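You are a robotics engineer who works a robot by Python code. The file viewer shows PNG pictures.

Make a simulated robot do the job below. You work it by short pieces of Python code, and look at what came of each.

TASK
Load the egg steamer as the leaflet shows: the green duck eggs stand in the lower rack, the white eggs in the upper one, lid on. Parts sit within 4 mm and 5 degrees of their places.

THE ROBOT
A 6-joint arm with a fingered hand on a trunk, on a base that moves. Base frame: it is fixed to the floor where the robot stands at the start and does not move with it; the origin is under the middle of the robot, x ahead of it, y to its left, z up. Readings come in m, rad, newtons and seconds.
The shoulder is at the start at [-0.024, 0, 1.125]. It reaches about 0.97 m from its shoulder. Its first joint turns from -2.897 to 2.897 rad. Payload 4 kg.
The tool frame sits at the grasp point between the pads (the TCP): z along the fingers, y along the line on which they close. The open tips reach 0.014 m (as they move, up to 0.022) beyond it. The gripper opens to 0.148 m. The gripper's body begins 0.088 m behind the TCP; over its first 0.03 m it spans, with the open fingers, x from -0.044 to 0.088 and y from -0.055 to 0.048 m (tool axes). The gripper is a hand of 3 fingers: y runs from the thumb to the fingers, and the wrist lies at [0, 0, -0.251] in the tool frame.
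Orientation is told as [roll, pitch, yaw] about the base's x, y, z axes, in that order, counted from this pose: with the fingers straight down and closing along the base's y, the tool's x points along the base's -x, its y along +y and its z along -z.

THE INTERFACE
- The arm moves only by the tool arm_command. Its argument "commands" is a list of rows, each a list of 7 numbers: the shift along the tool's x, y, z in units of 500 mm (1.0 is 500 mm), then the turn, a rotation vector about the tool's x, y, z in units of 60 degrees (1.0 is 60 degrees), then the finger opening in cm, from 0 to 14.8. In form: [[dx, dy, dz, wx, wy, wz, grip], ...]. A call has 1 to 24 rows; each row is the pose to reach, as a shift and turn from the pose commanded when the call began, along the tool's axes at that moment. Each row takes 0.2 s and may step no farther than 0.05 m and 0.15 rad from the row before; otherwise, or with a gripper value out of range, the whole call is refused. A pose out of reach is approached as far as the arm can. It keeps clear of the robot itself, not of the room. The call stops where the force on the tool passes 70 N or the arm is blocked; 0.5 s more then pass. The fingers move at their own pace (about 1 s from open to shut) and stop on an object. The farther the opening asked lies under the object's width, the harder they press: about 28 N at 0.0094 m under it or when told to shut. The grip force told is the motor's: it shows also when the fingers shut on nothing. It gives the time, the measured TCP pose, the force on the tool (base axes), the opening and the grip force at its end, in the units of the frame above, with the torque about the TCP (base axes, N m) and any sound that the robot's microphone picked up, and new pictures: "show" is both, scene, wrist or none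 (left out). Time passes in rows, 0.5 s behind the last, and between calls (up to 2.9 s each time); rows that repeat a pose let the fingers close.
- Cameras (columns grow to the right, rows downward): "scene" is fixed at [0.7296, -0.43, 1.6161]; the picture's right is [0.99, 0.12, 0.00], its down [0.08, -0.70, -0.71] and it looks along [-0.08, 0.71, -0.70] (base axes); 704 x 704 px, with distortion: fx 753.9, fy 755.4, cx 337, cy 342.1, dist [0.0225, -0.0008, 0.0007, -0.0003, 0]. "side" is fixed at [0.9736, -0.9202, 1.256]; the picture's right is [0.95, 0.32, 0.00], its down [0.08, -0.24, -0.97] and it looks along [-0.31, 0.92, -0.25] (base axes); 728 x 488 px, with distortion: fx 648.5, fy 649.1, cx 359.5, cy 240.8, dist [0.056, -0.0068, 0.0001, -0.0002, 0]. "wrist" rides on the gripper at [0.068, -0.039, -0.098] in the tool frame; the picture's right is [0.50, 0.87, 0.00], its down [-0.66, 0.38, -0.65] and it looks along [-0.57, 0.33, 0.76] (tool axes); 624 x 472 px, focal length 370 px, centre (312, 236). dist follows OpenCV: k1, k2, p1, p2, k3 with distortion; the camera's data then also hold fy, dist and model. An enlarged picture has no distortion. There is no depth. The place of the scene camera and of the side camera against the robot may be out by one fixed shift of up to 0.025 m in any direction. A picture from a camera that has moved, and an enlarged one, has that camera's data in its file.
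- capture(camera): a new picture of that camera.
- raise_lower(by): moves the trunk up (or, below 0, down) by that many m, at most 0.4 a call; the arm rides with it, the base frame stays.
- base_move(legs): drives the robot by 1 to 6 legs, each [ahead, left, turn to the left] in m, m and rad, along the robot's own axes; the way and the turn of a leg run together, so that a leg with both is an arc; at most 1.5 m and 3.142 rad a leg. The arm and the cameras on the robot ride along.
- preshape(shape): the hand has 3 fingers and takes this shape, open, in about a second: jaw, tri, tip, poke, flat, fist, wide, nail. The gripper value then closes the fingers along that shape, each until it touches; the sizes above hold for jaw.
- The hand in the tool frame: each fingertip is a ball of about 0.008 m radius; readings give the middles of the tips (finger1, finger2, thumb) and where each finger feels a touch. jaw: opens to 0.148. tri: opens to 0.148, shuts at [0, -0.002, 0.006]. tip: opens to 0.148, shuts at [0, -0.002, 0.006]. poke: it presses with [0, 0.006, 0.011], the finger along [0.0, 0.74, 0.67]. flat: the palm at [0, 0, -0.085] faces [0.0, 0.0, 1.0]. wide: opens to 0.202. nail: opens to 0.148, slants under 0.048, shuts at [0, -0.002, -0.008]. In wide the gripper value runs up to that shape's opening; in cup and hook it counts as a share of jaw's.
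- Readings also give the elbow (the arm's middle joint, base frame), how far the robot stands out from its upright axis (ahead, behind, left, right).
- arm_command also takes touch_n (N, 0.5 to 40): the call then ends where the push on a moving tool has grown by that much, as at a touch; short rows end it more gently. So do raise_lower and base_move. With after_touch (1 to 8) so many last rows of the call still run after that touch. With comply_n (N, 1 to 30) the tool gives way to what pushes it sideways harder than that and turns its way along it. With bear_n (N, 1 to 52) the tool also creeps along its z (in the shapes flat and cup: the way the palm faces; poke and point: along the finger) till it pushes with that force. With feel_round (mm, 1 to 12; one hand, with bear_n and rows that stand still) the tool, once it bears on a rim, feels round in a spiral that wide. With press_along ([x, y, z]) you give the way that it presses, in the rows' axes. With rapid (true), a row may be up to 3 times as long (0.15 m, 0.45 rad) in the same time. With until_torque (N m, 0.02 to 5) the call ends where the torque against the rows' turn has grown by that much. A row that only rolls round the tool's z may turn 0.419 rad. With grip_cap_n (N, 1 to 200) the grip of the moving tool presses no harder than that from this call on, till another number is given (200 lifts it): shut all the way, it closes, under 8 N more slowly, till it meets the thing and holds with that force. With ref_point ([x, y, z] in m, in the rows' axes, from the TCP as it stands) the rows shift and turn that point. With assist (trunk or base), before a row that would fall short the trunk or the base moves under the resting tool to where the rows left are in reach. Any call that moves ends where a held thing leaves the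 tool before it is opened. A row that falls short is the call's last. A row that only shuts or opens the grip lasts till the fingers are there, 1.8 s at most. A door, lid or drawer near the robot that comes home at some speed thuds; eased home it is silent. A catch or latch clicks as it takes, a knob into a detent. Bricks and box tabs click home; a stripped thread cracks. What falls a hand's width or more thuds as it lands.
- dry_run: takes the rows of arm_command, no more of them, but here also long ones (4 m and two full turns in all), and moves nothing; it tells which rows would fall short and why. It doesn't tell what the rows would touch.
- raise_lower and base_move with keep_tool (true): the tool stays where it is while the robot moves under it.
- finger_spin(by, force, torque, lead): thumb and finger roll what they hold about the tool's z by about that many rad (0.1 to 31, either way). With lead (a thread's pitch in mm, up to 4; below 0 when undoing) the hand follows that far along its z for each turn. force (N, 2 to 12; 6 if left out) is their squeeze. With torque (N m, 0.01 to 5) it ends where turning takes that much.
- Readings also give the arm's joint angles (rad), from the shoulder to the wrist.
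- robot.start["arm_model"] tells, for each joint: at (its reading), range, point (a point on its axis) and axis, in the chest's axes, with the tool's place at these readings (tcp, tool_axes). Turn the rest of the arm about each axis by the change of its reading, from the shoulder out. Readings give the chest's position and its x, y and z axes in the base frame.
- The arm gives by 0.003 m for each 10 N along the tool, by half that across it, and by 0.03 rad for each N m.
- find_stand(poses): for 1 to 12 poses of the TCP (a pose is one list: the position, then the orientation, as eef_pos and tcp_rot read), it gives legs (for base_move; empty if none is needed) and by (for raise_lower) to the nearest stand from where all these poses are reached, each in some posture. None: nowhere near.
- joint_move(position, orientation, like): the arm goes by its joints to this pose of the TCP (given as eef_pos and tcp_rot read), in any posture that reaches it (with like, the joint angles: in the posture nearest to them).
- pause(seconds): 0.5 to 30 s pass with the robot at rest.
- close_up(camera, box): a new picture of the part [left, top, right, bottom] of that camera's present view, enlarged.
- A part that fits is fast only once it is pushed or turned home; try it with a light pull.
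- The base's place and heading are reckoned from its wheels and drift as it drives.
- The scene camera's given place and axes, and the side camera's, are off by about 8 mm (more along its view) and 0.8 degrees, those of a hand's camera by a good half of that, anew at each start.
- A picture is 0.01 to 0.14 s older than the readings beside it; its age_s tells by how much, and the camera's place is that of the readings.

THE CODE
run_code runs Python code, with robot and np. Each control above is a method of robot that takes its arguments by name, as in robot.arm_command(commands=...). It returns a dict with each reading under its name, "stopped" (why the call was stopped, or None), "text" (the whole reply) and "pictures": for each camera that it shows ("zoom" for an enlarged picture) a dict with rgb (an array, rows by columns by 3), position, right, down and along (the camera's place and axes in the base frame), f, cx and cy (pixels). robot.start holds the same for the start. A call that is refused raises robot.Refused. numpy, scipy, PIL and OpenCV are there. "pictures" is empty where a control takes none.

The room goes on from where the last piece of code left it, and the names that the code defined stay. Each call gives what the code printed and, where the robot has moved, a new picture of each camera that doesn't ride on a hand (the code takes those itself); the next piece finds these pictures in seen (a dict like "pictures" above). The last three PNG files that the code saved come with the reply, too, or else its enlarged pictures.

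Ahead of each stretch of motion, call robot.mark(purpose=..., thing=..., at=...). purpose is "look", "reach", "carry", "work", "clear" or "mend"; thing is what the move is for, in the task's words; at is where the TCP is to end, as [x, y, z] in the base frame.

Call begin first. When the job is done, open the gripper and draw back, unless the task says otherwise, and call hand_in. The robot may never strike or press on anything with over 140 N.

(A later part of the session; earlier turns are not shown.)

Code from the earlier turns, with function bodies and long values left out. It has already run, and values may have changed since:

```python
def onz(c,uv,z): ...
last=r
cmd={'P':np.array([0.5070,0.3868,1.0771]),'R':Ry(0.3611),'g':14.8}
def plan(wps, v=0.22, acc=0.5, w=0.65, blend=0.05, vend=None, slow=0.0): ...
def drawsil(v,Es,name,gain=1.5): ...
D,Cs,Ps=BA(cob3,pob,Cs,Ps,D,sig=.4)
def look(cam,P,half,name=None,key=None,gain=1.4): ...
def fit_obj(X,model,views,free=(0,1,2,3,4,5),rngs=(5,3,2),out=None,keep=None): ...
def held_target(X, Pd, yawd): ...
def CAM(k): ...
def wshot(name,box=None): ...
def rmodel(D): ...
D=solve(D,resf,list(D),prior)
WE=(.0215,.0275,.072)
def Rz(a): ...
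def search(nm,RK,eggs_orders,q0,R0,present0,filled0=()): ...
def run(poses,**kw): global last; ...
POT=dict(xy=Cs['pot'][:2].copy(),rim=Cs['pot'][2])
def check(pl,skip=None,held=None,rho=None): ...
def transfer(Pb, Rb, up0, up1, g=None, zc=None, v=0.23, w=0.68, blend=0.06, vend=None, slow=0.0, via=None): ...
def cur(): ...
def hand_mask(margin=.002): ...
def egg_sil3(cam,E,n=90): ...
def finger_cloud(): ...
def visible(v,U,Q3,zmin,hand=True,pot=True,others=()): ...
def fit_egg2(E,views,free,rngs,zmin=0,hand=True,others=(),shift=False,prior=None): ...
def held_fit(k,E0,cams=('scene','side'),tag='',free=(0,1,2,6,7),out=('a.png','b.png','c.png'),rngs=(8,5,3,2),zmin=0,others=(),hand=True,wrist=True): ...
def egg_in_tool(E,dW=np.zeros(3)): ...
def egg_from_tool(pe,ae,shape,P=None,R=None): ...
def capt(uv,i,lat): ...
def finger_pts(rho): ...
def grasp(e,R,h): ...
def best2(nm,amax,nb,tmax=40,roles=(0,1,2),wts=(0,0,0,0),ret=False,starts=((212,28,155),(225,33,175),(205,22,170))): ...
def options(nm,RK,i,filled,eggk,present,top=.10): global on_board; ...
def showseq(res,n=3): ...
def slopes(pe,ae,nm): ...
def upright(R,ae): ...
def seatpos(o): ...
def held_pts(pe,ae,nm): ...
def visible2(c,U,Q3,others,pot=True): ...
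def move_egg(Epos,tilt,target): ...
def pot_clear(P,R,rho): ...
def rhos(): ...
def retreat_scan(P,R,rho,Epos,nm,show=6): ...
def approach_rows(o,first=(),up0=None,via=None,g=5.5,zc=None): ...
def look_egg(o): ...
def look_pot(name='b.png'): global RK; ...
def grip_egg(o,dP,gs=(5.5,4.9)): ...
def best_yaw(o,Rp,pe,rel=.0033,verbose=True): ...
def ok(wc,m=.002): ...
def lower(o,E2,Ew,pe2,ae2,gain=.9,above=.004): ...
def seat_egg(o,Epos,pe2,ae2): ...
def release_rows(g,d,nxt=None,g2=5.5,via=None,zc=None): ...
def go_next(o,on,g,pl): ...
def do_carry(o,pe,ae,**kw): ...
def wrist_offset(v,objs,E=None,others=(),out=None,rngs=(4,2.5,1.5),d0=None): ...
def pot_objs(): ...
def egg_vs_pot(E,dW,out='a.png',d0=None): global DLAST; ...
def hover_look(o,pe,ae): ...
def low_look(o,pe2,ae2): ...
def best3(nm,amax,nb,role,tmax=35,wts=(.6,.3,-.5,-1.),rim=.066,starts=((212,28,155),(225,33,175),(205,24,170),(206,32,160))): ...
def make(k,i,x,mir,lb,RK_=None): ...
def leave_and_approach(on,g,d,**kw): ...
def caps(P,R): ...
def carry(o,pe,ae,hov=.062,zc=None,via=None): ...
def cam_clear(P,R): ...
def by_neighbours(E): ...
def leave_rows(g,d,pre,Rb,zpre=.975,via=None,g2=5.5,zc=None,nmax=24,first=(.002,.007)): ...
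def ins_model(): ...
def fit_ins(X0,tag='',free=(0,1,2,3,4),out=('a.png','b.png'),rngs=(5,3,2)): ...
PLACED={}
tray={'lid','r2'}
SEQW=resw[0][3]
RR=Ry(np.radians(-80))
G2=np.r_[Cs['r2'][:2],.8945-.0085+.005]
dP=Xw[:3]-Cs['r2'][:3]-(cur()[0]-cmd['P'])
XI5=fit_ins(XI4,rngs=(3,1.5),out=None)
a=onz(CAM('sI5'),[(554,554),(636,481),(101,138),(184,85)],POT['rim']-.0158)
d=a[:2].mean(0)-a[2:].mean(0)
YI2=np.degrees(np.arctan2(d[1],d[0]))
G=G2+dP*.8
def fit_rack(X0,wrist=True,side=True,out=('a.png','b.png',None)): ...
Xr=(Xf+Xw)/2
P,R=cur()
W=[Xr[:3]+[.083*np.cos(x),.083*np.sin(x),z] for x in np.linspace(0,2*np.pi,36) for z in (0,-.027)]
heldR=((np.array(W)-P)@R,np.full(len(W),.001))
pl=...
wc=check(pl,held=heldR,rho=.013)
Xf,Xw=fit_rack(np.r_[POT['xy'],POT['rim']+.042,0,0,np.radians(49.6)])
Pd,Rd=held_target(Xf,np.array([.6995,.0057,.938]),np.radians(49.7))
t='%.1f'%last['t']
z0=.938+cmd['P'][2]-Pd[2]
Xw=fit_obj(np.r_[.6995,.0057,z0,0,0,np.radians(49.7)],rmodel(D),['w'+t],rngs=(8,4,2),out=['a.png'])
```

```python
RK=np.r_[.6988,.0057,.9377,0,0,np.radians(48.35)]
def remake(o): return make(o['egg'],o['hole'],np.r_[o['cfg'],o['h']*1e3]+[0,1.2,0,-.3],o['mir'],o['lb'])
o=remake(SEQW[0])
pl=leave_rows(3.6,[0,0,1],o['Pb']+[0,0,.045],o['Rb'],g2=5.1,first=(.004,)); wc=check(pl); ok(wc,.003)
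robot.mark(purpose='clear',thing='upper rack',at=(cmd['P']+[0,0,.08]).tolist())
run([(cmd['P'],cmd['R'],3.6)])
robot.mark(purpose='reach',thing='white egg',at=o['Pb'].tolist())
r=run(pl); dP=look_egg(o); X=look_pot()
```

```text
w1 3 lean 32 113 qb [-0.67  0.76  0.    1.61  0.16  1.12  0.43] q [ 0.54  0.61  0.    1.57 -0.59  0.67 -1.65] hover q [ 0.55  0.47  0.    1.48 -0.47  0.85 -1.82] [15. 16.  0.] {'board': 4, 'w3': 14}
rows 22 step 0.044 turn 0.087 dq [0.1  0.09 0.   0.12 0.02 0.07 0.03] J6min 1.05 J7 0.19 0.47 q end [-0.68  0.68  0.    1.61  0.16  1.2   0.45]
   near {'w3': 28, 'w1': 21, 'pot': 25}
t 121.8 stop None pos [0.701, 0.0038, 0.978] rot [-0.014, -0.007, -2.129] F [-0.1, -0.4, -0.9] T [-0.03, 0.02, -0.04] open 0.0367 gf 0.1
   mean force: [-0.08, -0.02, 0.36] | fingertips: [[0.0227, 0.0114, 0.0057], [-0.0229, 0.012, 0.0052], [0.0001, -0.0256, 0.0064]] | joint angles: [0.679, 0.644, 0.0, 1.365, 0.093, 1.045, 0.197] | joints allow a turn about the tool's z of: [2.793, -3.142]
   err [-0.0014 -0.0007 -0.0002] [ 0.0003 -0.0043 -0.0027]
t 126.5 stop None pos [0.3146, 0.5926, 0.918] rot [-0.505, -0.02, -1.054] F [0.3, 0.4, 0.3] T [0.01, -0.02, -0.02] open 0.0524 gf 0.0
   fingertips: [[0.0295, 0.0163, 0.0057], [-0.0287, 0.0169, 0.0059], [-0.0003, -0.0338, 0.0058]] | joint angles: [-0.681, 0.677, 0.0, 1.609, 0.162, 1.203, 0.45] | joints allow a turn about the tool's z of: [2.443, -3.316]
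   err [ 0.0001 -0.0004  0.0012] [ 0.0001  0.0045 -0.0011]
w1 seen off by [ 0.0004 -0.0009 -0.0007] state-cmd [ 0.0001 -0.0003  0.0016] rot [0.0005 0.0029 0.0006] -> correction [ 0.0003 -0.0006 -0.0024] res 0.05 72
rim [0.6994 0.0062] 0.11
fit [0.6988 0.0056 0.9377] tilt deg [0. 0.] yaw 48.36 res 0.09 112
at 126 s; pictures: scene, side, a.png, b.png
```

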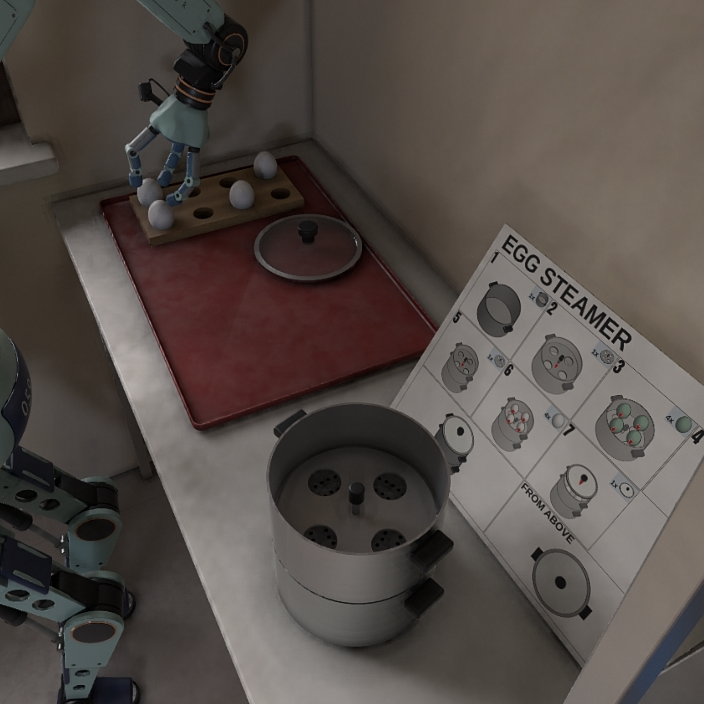

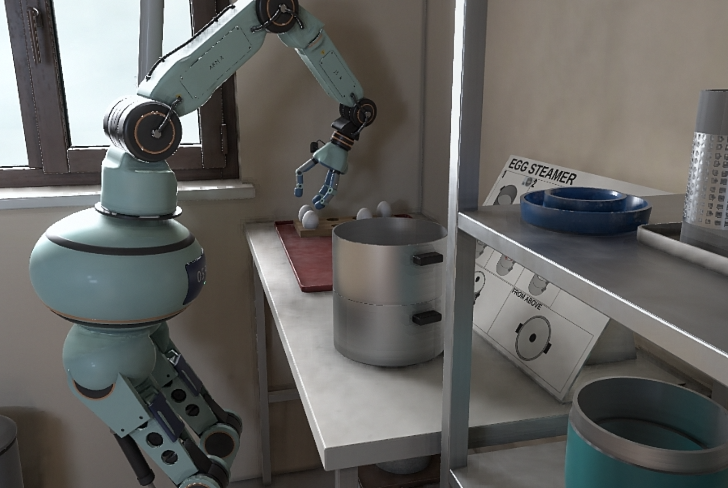

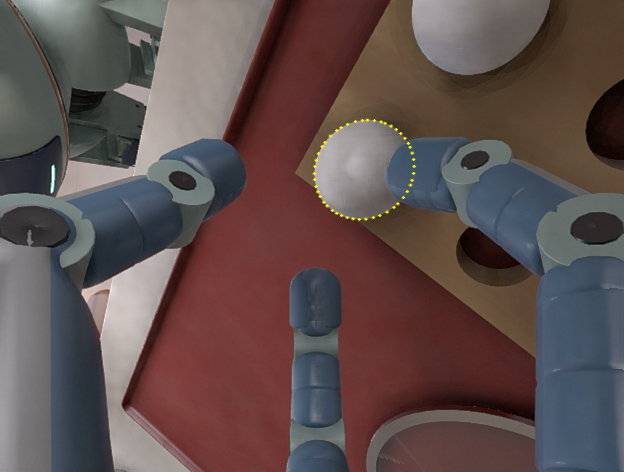

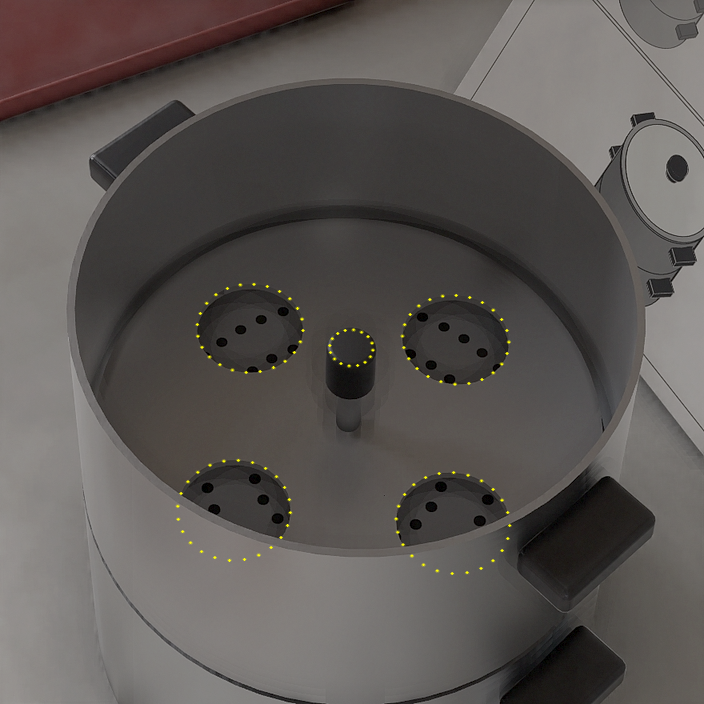

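```python
RK=X.copy()
pe,ae=grip_egg(o,dP*[1,1,1.35],gs=(5.1,4.55))
```

```text
gaps [(20.0, 26.5), (12.8, 20.7), (7.3, 16.3), (4.4, 10.0), (1.4, 4.9)]
t 128.7 stop None pos [0.3131, 0.5927, 0.87] rot [-0.5, -0.018, -1.053] F [0.8, 0.0, -0.3] T [0.0, -0.03, -0.02] open 0.04 gf 7.5
   mean force: [0.3, 0.19, -0.05] | fingertips: [[0.0236, 0.0146, 0.0055], [-0.0223, 0.0126, 0.0045], [0.0006, -0.0257, 0.0054]] | touch: [[0.0192, 0.011, 0.0069], [-0.0173, 0.0098, 0.0074], [-0.0004, -0.0209, 0.0065]] | joint angles: [-0.672, 0.763, 0.0, 1.609, 0.166, 1.115, 0.429] | joints allow a turn about the tool's z of: [2.443, -3.316]
   err [-0.0016  0.0001  0.0005] [0.0043 0.0012 0.0001]
w1 egg [0.3104 0.5916 0.8612] tilt [-0.2  1.2] +- [0.2 0.1] wrist shift [-0.0007  0.      0.0017] res 0.11 [71, 44, 40]
moved [0.0001 0.     0.0001] in tool [0.0004 0.0018 0.0111] [-0.0246 -0.4614 -0.8868] planned [0.0011 0.0012 0.0114] [-0.0223 -0.4803 -0.8768]
touch off surface [-0.0002 -0.0017  0.0004] slopes [15. 14. -1.]
at 129 s; pictures: scene, side, a.png, b.png, c.png
```

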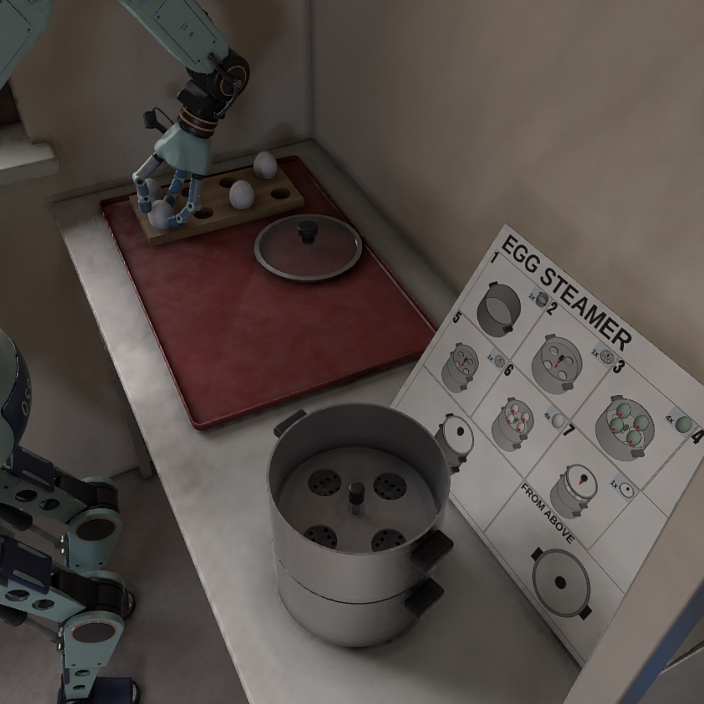

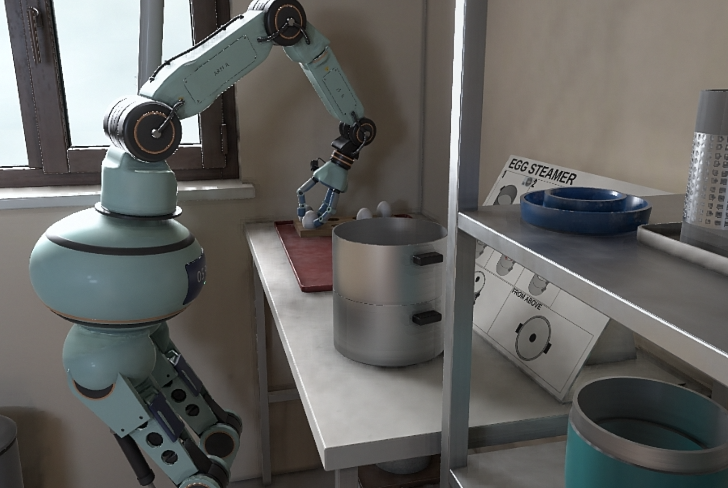

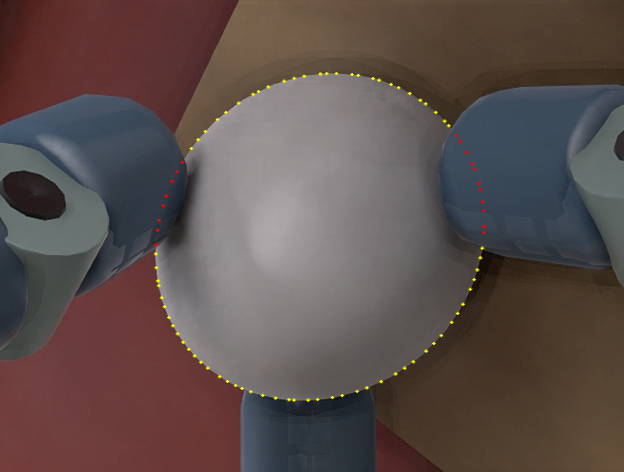

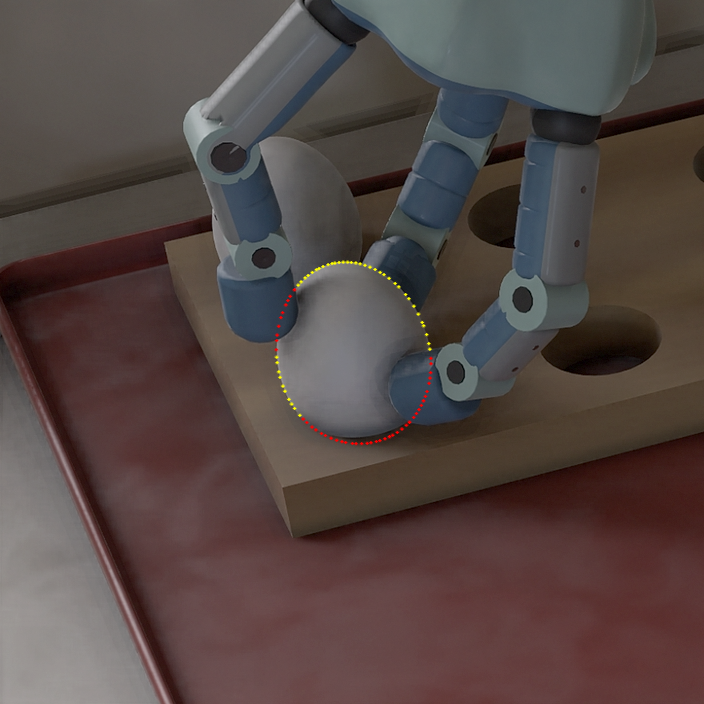

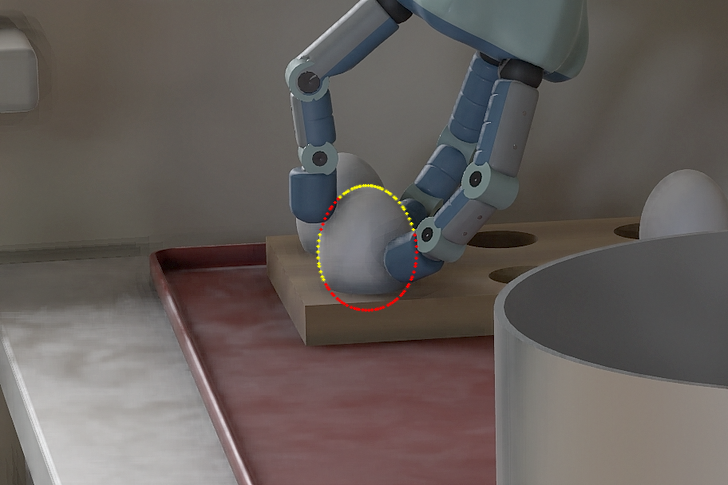

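```python
E2,Ew,pe2,ae2=do_carry(o,pe,ae,hov=.065)
```

```text
yaw -0.5 held {'wall': 4.5, 'knob': 3.5, 'floor': 4.7} open {'wall': 1.9, 'knob': 5.3, 'floor': 3.9}
rows 24 step 0.041 turn 0.091 dq [0.08 0.08 0.   0.08 0.06 0.07 0.16] J6min 0.79 J7 -1.84 0.46 q end [ 0.55  0.52  0.    1.51 -0.47  0.79 -1.79]
   near {'board': -4, 'w3': 16, 'pot': 18}
t 134.0 stop None pos [0.7332, -0.0236, 1.0293] rot [-0.477, -0.021, 0.346] F [0.8, -0.6, -0.7] T [0.03, -0.02, -0.01] open 0.0389 gf 7.2
   fingertips: [[0.0227, 0.0139, 0.0045], [-0.0223, 0.0126, 0.0045], [0.0006, -0.0257, 0.0054]] | touch: [[0.0185, 0.0108, 0.0067], [-0.0182, 0.0106, 0.008], [-0.0006, -0.0204, 0.0059]] | joint angles: [0.553, 0.518, 0.0, 1.504, -0.471, 0.796, -1.792] | joints allow a turn about the tool's z of: [4.712, -1.222]
   err [-0.0011 -0.0001 -0.0005] [ 0.0013  0.0043 -0.0009]
w1 egg [ 0.7333 -0.0263  1.0176] tilt [-0.5 -1.4] +- [0.1 0.2] wrist shift [-0.0013 -0.     -0.0004] res 0.22 [69, 26, 46]
in tool [0.0002 0.002  0.0117] [-0.0018 -0.4457 -0.8952]
wrist offset [ 0.     -0.0018  0.0006 -0.0003  0.0064 -0.0005] res 0.15 inliers 159 [44, 48, 14, 14, 48, 18]
egg by wrist+pot [ 0.7339 -0.0281  1.0181] by fixed [ 0.7333 -0.0263  1.0176]
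target [ 0.7354 -0.0269  0.9541]
at 134 s; pictures: scene, side, b.png, c.png, a.png
```

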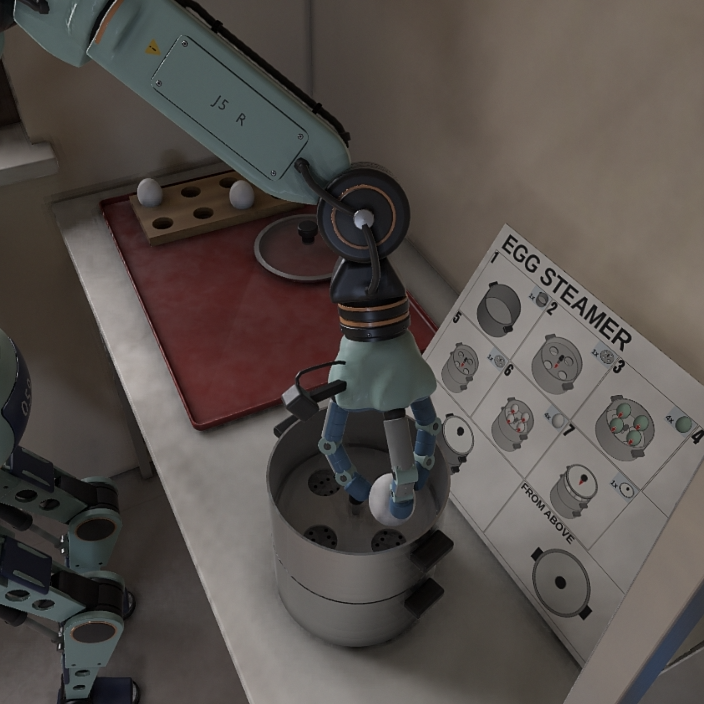

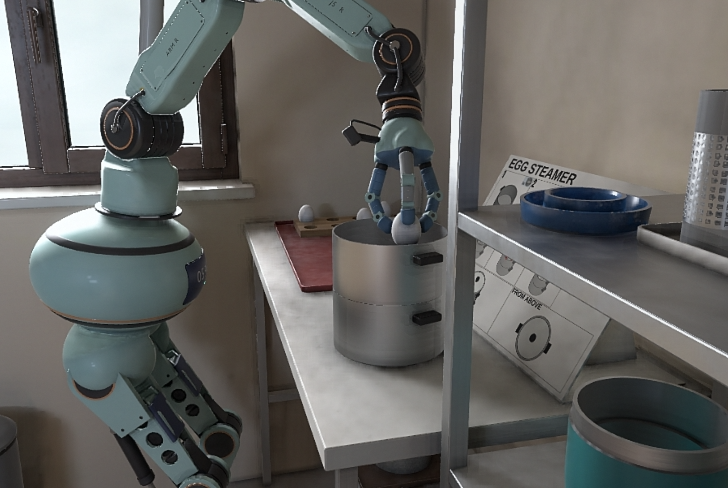

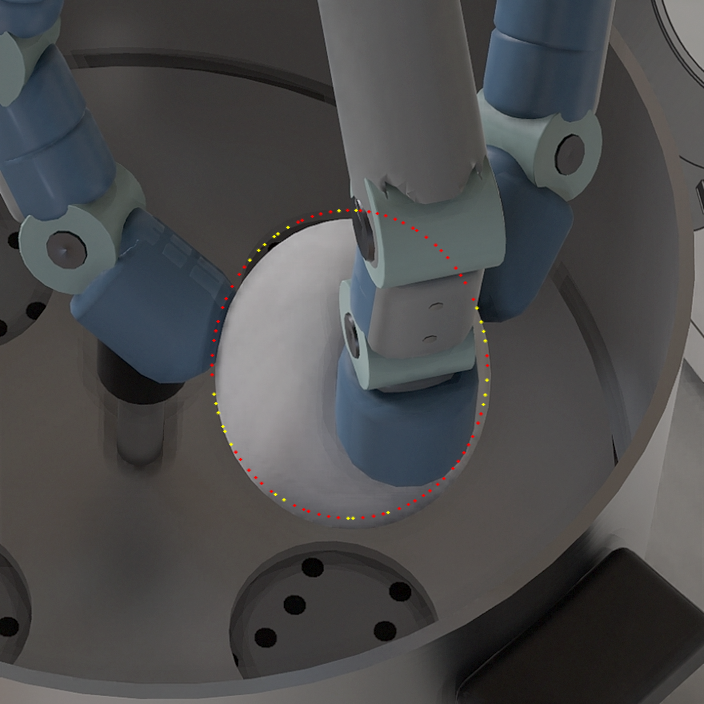

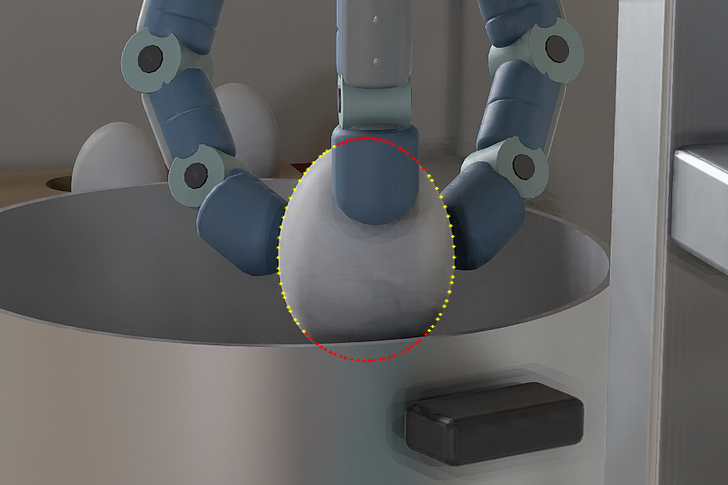

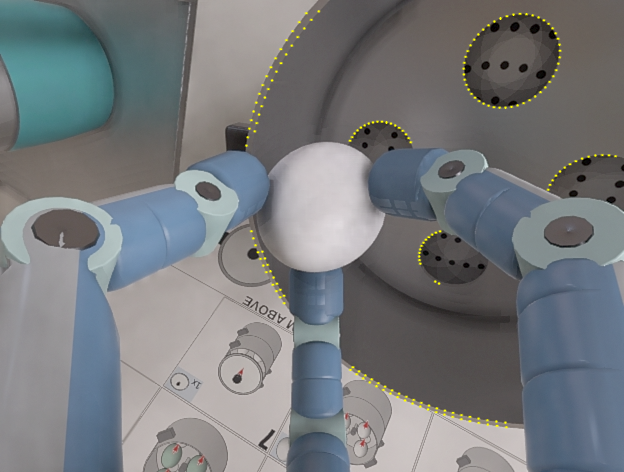

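```python
def refit(o,E2,Ew,tag='r'):
    k=o['egg']; t='%.1f'%last['t']; vs=['wz'+t,'s'+t,'d'+t]; E=E2.copy(); E[:3]=Ew
    E,dW,obs,e_,sd=fit_egg2(E,vs,(0,1,2,6,7),(9,6,4,2.5),0,True,list(PLACED.values()),shift=True)
    print('refit',E[:3],np.degrees(E[6:8]).round(1),dW,round(e_,2),[int(x[1].sum()) for x in obs]); drawsil('s'+t,[E],'b.png'); return (E,)+egg_in_tool(E,dW)
E2,pe2,ae2=refit(o,E2,Ew); assert np.linalg.norm(E2[:3]-Ew)<.0012
E2,Ew,pe2,ae2=lower(o,E2,Ew,pe2,ae2)
```

```text
refit [ 0.7338 -0.0283  1.018 ] [-0.9 -1.7] [-0.0007 -0.002  -0.    ] 0.25 [70, 69, 47]
yaw 0.0 held {'wall': 4.0, 'knob': 3.0, 'floor': 6.7} open {'wall': 1.3, 'knob': 4.6, 'floor': 6.0}
t 135.6 stop None pos [0.7349, -0.022, 0.9688] rot [-0.457, -0.007, 0.348] F [-0.3, -0.3, -0.3] T [-0.01, 0.01, 0.04] open 0.0385 gf 7.1
   fingertips: [[0.0227, 0.0139, 0.0045], [-0.0223, 0.0126, 0.0045], [0.0006, -0.0257, 0.0054]] | touch: [[0.0179, 0.0112, 0.0069], [-0.0174, 0.0107, 0.0078], [0.0004, -0.0203, 0.0065]] | joint angles: [0.548, 0.611, 0.0, 1.518, -0.499, 0.717, -1.74] | joints allow a turn about the tool's z of: [4.712, -1.222]
   err [-0.0013  0.0004 -0.0011] [ 0.0008 -0.0027  0.0014]
w1 egg [ 0.7365 -0.0249  0.9579] tilt [-0.3  0.1] +- [0.2 0.2] wrist shift [0. 0. 0.] res 0.11 [66]
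in tool [0.0002 0.0024 0.0121] [-0.0114 -0.437  -0.8994]
wrist offset [ 0.     -0.0016  0.0006 -0.0007  0.0095 -0.0001] res 0.14 inliers 110 [29, 28, 22, 1, 35, 4]
egg by wrist+pot [ 0.7354 -0.0265  0.9579] by fixed [ 0.7365 -0.0249  0.9579]
target [ 0.7354 -0.0269  0.9541]
at 136 s; pictures: scene, side, b.png, a.png, c.png
```

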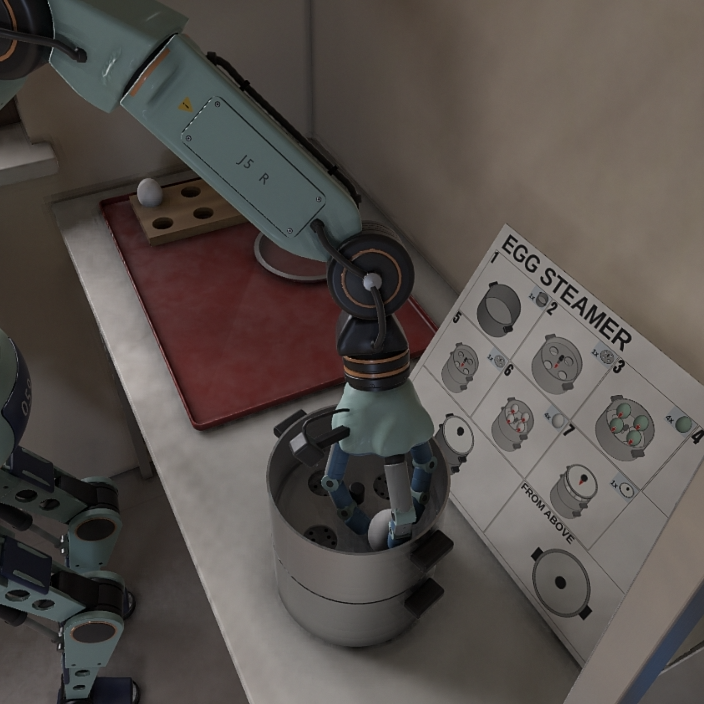

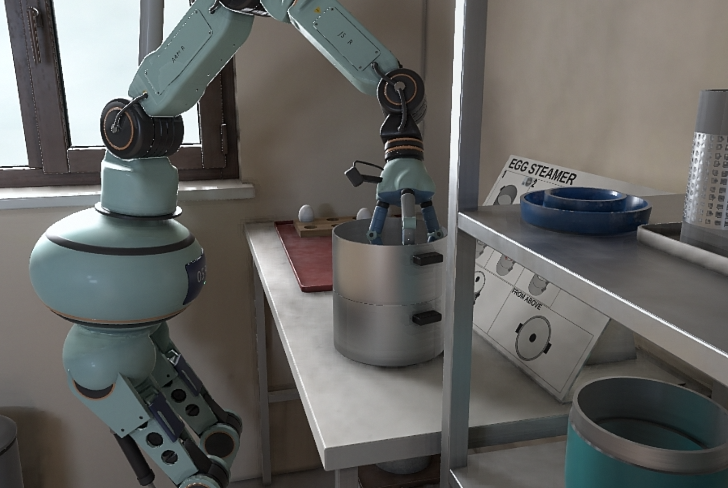

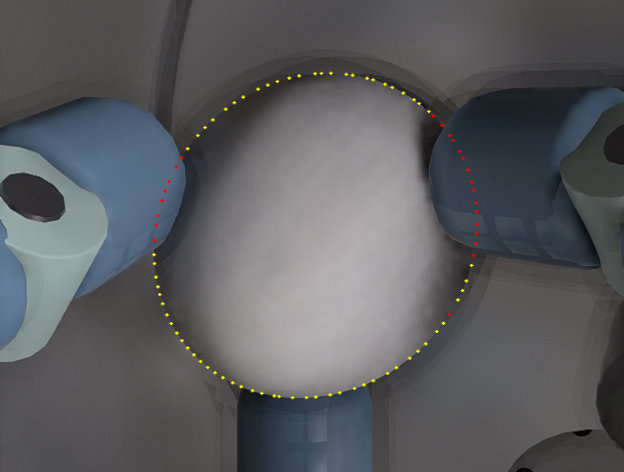

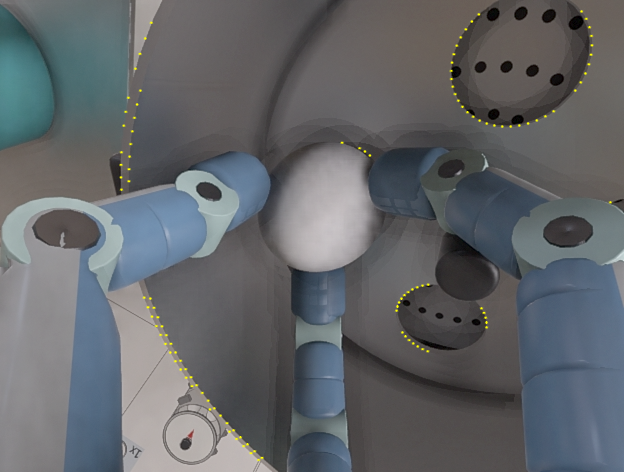

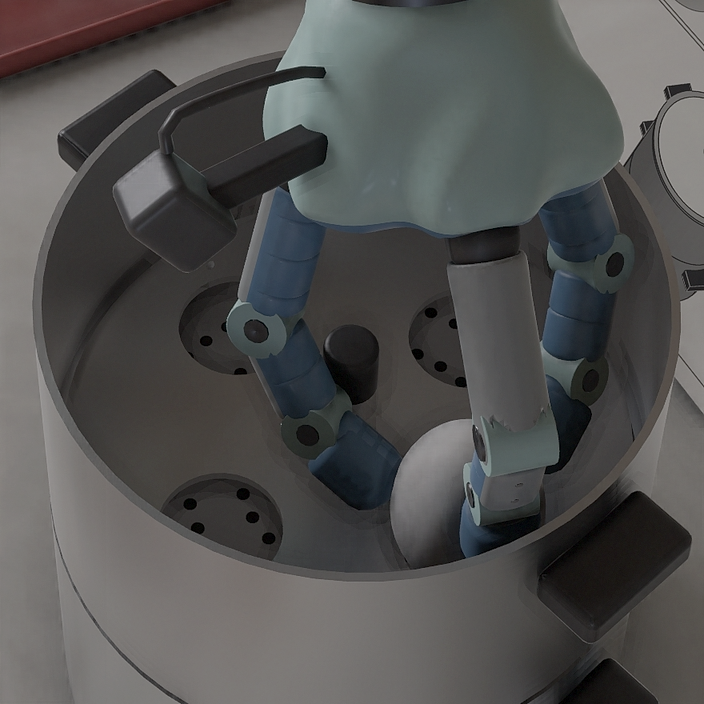

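```python
import inspect
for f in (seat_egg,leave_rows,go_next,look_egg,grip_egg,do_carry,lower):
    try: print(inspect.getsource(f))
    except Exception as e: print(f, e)
E2,Ew,dret=seat_egg(o,Ew,pe2,ae2)
```

```text
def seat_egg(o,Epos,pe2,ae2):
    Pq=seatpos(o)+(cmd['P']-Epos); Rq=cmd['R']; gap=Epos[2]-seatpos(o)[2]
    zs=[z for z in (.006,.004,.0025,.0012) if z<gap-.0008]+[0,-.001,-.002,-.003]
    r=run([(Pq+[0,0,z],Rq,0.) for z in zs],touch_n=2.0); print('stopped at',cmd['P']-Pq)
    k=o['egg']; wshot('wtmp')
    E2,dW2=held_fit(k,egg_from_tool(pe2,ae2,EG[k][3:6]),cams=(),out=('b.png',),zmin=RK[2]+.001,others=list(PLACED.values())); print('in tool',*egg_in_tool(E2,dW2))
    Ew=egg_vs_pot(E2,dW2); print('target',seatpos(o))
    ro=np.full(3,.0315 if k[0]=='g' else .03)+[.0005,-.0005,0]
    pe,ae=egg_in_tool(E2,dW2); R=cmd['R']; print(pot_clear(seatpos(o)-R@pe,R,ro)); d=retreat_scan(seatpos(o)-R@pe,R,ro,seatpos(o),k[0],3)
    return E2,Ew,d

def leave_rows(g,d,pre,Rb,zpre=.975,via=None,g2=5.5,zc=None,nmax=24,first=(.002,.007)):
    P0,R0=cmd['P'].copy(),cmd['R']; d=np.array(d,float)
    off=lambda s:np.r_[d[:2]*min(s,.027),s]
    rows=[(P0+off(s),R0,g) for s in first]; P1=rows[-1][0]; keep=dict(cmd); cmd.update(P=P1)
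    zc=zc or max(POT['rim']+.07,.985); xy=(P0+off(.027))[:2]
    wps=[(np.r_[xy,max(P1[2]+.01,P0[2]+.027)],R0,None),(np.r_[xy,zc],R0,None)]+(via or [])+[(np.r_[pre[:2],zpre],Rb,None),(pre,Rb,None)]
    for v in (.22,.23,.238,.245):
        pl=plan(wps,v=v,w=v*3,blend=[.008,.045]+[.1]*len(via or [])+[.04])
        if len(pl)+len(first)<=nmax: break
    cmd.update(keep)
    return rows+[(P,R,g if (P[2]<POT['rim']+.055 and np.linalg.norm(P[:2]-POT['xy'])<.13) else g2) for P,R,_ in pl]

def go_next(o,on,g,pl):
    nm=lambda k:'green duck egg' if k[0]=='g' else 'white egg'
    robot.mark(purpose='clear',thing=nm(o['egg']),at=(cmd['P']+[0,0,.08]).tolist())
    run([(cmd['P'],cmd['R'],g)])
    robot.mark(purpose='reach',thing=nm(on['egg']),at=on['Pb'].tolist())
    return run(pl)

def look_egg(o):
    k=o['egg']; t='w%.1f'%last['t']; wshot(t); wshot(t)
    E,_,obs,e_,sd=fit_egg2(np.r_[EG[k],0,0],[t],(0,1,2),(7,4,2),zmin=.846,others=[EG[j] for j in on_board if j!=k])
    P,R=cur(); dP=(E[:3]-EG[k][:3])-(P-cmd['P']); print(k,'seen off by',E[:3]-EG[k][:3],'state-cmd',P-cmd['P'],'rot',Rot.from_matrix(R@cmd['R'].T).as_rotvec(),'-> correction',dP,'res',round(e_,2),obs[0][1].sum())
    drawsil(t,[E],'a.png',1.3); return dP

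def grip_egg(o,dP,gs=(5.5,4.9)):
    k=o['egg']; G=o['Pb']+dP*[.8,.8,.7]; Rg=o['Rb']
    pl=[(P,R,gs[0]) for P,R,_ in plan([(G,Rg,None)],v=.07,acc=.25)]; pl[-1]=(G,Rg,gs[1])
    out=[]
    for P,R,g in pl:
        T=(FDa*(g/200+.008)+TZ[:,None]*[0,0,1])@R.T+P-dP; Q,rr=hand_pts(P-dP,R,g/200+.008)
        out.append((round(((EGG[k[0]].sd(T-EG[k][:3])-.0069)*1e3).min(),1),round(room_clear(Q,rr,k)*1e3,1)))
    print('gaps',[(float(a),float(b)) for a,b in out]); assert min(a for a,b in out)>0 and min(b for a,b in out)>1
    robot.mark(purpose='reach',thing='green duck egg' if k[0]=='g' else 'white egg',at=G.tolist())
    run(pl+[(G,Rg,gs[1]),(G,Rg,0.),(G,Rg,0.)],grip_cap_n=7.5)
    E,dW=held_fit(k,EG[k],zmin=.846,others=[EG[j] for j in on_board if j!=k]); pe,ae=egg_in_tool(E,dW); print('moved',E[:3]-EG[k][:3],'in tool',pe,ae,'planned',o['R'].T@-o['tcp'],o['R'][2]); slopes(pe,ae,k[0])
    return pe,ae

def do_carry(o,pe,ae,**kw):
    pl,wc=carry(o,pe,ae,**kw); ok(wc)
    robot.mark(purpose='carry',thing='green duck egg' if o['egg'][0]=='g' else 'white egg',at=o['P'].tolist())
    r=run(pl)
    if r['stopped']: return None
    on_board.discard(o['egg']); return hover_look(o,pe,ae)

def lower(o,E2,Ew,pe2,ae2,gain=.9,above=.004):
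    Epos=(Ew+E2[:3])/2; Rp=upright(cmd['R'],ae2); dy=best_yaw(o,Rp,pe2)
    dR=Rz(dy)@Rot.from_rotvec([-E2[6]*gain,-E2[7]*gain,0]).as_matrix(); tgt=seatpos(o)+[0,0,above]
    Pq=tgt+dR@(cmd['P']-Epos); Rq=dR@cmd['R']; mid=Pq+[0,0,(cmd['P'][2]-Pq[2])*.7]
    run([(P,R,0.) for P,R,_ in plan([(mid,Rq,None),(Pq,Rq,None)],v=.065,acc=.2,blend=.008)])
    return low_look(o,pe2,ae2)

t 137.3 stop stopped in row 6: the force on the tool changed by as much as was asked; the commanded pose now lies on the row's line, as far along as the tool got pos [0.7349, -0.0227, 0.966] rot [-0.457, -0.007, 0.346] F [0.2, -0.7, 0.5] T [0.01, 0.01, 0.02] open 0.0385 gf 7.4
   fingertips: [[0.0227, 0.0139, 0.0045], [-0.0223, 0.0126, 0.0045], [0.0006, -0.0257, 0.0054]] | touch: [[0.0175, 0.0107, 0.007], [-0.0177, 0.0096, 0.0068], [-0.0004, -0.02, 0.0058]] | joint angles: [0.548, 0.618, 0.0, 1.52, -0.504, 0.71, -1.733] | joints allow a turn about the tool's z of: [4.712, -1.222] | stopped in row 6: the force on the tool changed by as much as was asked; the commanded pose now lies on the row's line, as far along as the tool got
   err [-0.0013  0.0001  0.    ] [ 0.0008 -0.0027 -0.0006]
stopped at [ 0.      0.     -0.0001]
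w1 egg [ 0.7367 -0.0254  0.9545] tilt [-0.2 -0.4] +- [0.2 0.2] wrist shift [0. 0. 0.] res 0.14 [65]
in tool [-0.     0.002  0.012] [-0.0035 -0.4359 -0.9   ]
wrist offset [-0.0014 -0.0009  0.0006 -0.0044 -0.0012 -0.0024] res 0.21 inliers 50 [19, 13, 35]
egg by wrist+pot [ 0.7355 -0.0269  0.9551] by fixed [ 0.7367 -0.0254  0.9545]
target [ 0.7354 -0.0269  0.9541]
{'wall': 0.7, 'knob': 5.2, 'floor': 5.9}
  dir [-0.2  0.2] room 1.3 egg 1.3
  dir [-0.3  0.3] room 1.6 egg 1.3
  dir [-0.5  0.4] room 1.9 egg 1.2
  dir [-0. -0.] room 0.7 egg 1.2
at 137 s; pictures: scene, side, b.png, a.png
```

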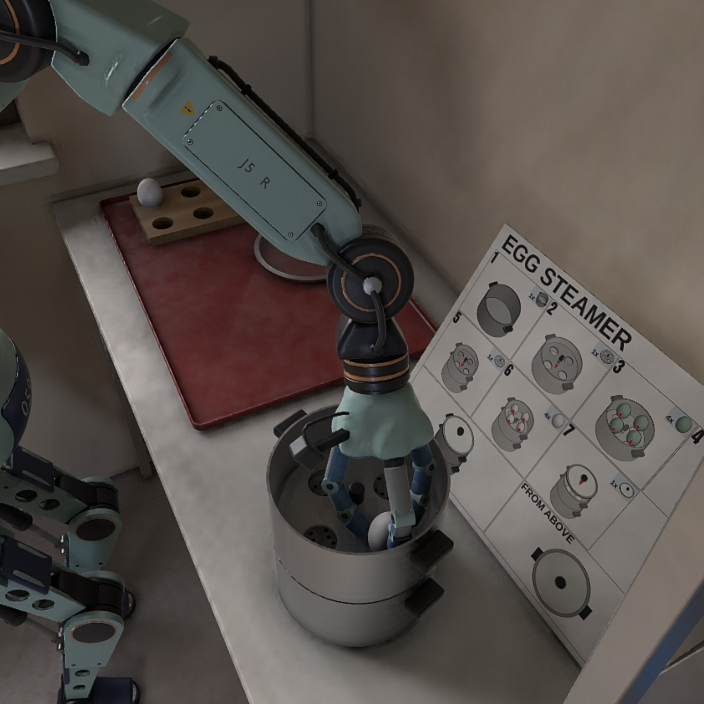

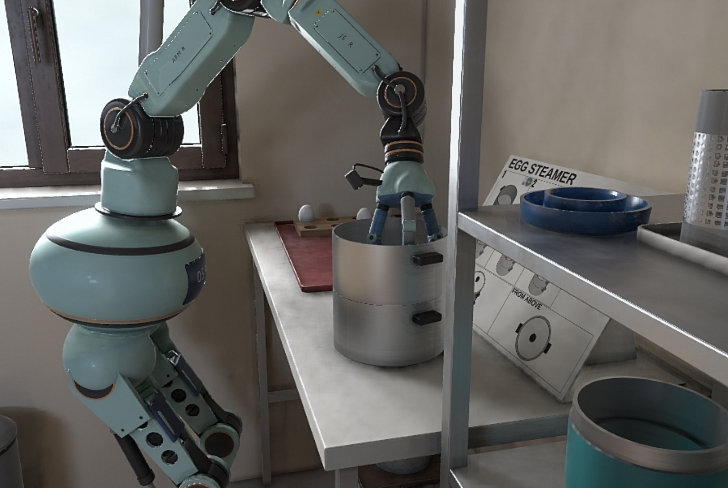

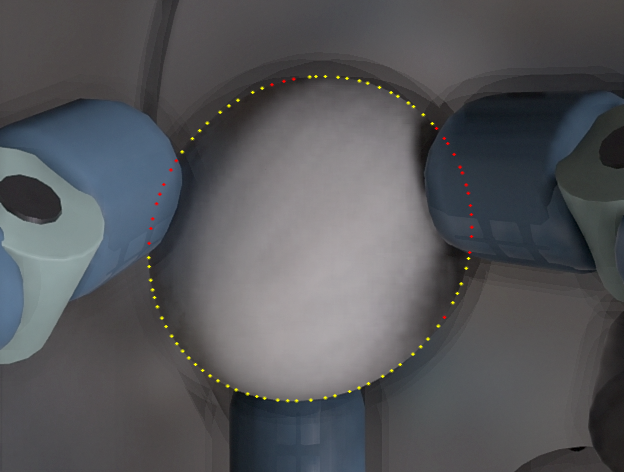

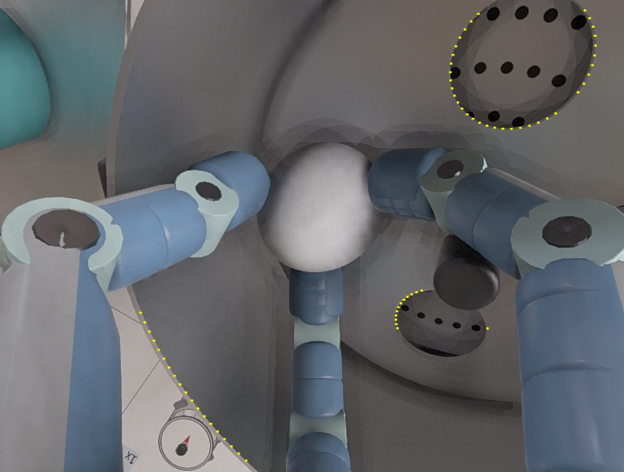

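```python
PLACED[o['hole']]=np.r_[seatpos(o),WE,0,0]
on=remake(SEQW[1]); print({k:(np.round(v,4).tolist() if isinstance(v,np.ndarray) and v.ndim==1 else v) for k,v in on.items() if not (isinstance(v,np.ndarray) and v.ndim==2)})
g=4.4
pl=leave_rows(g,[-.15,.15,1],on['Pb']+[0,0,.045],on['Rb'],g2=5.1,first=(.002,.006,.012,.02)); print(len(pl)); wc=check(pl); print(wc)
for P,R,gg in pl: print(np.round(P,4),gg)
```

```text
w4 0 lean 302 250 qb [-0.5   0.89  0.    1.34  0.77  0.77 -0.85] q [ 0.84  0.78  0.    1.32  0.76  1.18 -1.1 ] hover q [ 0.86  0.66  0.    1.24  0.71  1.34 -0.97] [ 0. 17. 16.] {'board': 3, 'w2': 6}
{'egg': 'w4', 'hole': 0, 'mir': 1, 'cfg': [214.8392, 34.1376, 157.9354], 'h': np.float64(0.006379924314828849), 'P': [0.7293, 0.036, 0.9641], 'q': [0.8419, 0.7764, 0.0, 1.3196, 0.7574, 1.1795, -1.0972], 'Pb': [0.4587, 0.7612, 0.8712], 'qb': [-0.4951, 0.8903, 0.0, 1.3405, 0.7703, 0.7686, -0.8495], 'ld': np.float64(250.42005456642084), 'lb': 302, 'rho': [0.0297, 0.0275, 0.0283], 'tcp': [-0.0021, -0.0063, 0.01], 'el': [0.4366, 17.4686, 16.0505]}
26
rows 26 step 0.050 turn 0.079 dq [0.07 0.06 0.   0.05 0.08 0.1  0.08] J6min 0.71 J7 -1.84 -0.72 q end [-0.5   0.81  0.    1.35  0.72  0.82 -0.78]
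   near {'w4': 21, 'pot': 1}
{'wallL': 0.08133295483861851, 'wallR': 0.06339260681120057, 'board': 0.04716660147362216, 'w4': 0.020859632877295236, 'w3': 0.15878379129392378, 'w2': 0.04165513368569849, 'lid': 0.10040579937591712, 'leaf': 0.11576499150841327, 'post': 0.2273614740887635, 'pot': 0.0006226104822143474}
[ 0.7359 -0.0225  0.968 ] 4.4
[ 0.7353 -0.0219  0.972 ] 4.4
[ 0.7344 -0.021   0.978 ] 4.4
[ 0.7332 -0.0198  0.986 ] 4.4
[ 0.7322 -0.0189  0.9984] 4.4
[ 0.7321 -0.0188  1.0307] 4.4
[0.7252 0.001  1.0693] 5.1
[0.7096 0.0456 1.0675] 5.1
[0.6938 0.0904 1.0617] 5.1
[0.6781 0.1353 1.0559] 5.1
[0.6624 0.1801 1.0501] 5.1
[0.6467 0.225  1.0443] 5.1
[0.631  0.2698 1.0385] 5.1
[0.6152 0.3147 1.0327] 5.1
[0.5995 0.3595 1.0269] 5.1
[0.5838 0.4044 1.0211] 5.1
[0.5681 0.4492 1.0153] 5.1
[0.5523 0.4941 1.0095] 5.1
[0.5366 0.5389 1.0037] 5.1
[0.5209 0.5838 0.9979] 5.1
[0.5045 0.6306 0.9919] 5.1
[0.4888 0.6754 0.9861] 5.1
[0.4731 0.7203 0.9803] 5.1
[0.4605 0.7561 0.9598] 5.1
[0.4587 0.7612 0.9282] 5.1
[0.4587 0.7612 0.9162] 5.1
at 137 s; pictures: none, as the robot has not moved
```

```python
def go_next2(o,on,g,pl,n=4):
    robot.mark(purpose='clear',thing='white egg',at=pl[n-1][0].tolist())
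    r=run([(cmd['P'],cmd['R'],g)]+pl[:n])
    if r['stopped']: return r
    robot.mark(purpose='reach',thing='white egg',at=on['Pb'].tolist())
    return run(pl[n:])
ok(wc,0)
r=go_next2(o,on,g,pl); o=on; dP=look_egg(o); X=look_pot(); print(X,RK)
```

```text
t 139.2 stop None pos [0.7317, -0.0205, 0.9861] rot [-0.457, -0.009, 0.346] F [0.4, -0.1, 0.1] T [0.03, 0.01, 0.02] open 0.045 gf 0.1
   fingertips: [[0.0266, 0.0141, 0.0056], [-0.0261, 0.0152, 0.0058], [0.0008, -0.0302, 0.0065]] | joint angles: [0.546, 0.581, 0.0, 1.525, -0.485, 0.74, -1.756] | joints allow a turn about the tool's z of: [4.712, -1.222]
   err [-0.0015 -0.0007  0.0001] [ 0.0015 -0.0046 -0.0006]
t 143.9 stop None pos [0.4572, 0.7602, 0.9177] rot [0.356, 0.489, -0.345] F [0.1, -0.3, -0.4] T [0.0, 0.02, -0.01] open 0.0522 gf 0.1
   fingertips: [[0.0287, 0.0163, 0.0055], [-0.0289, 0.0164, 0.0052], [0.0004, -0.0344, 0.006]] | joint angles: [-0.499, 0.812, 0.0, 1.349, 0.724, 0.819, -0.78] | joints allow a turn about the tool's z of: [3.665, -2.094]
   err [-0.0015 -0.001   0.0015] [ 0.001  -0.0008 -0.0004]
w4 seen off by [-0.0006 -0.0015 -0.0018] state-cmd [-0.0006 -0.0007  0.0007] rot [-0.0002  0.0007  0.0005] -> correction [-0.0001 -0.0008 -0.0025] res 0.03 67
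rim [0.6994 0.0062] 0.11
 egg 3 [ 0.7353 -0.0272  0.9541] tilt [-1.3 -1.6] [0.8 0.5] 0.06 53
fit [0.6988 0.0056 0.9377] tilt deg [0. 0.] yaw 48.33 res 0.12 90
[0.6988 0.0056 0.9377 0.     0.     0.8435] [0.6988 0.0056 0.9377 0.     0.     0.844 ]
at 144 s; pictures: scene, side, a.png, b.png
```

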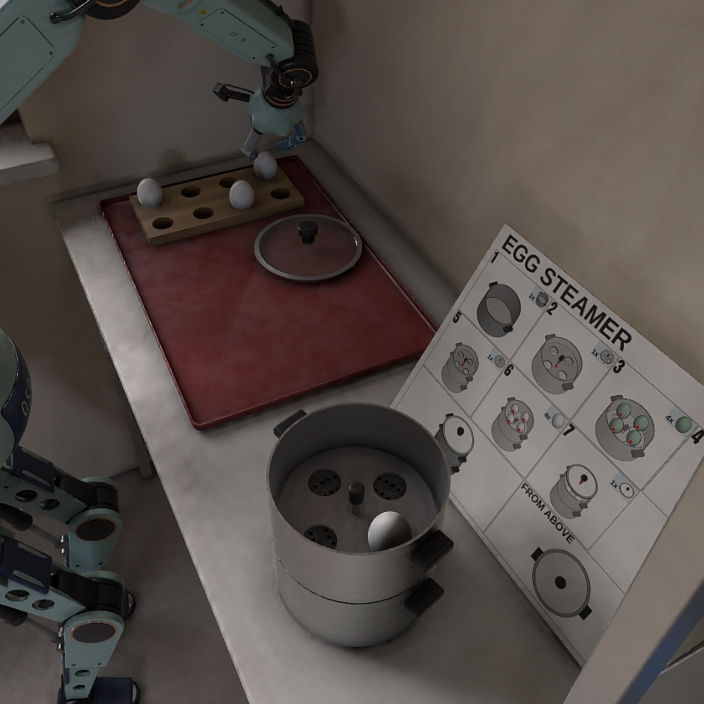

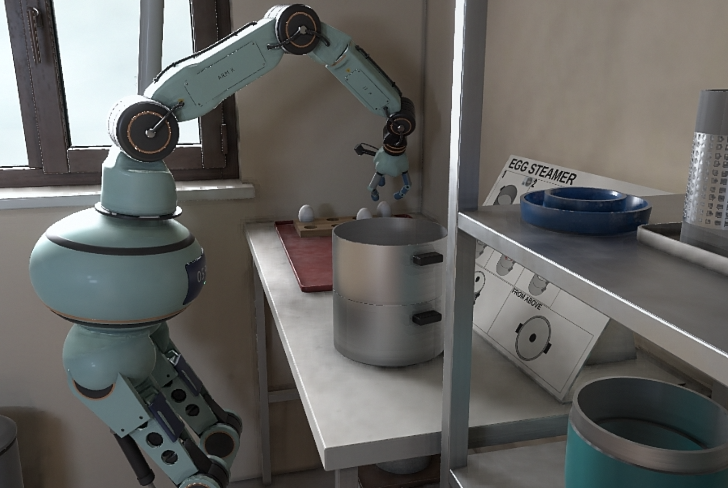

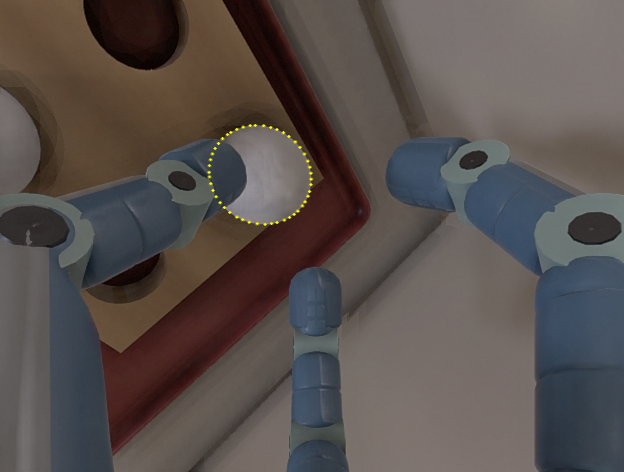

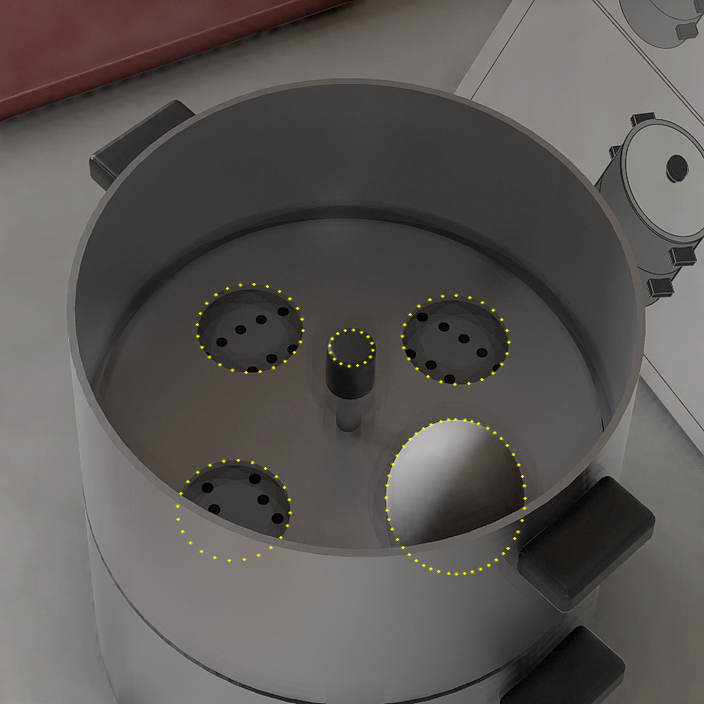

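```python
RK=X.copy(); pe,ae=grip_egg(o,dP*[1,1,1.35],gs=(5.1,4.55))
```

```text
gaps [(18.5, 39.9), (11.7, 29.3), (6.9, 19.0), (4.8, 8.9), (1.7, 3.9)]
t 146.0 stop None pos [0.4584, 0.7613, 0.8695] rot [0.356, 0.489, -0.345] F [-0.5, -1.5, 1.6] T [-0.04, -0.01, -0.01] open 0.0413 gf 7.6
   mean force: [-0.33, 0.51, 0.48] | fingertips: [[0.0242, 0.0141, 0.0052], [-0.0216, 0.0127, 0.0049], [0.0009, -0.0257, 0.005]] | touch: [[0.0195, 0.0108, 0.005], [-0.0171, 0.0101, 0.0066], [-0.0014, -0.0214, 0.0074]] | joint angles: [-0.496, 0.892, 0.0, 1.34, 0.773, 0.768, -0.853] | joints allow a turn about the tool's z of: [3.84, -2.094]
   err [-0.0002  0.0007  0.0007] [ 0.001  -0.0008 -0.0004]
w4 egg [0.4552 0.7661 0.8612] tilt [0.9 0.3] +- [0.2 0.1] wrist shift [-0.0008  0.      0.0019] res 0.12 [68, 9, 36]
moved [ 0.0001 -0.0007  0.    ] in tool [-0.001  -0.0009  0.0119] [ 0.4611  0.2968 -0.8362] planned [-0.     -0.0002  0.012 ] [ 0.4701  0.3064 -0.8277]
touch off surface [ 0.0008 -0.0012 -0.0007] slopes [ 2. 18. 18.]
at 146 s; pictures: scene, side, a.png, b.png, c.png
```

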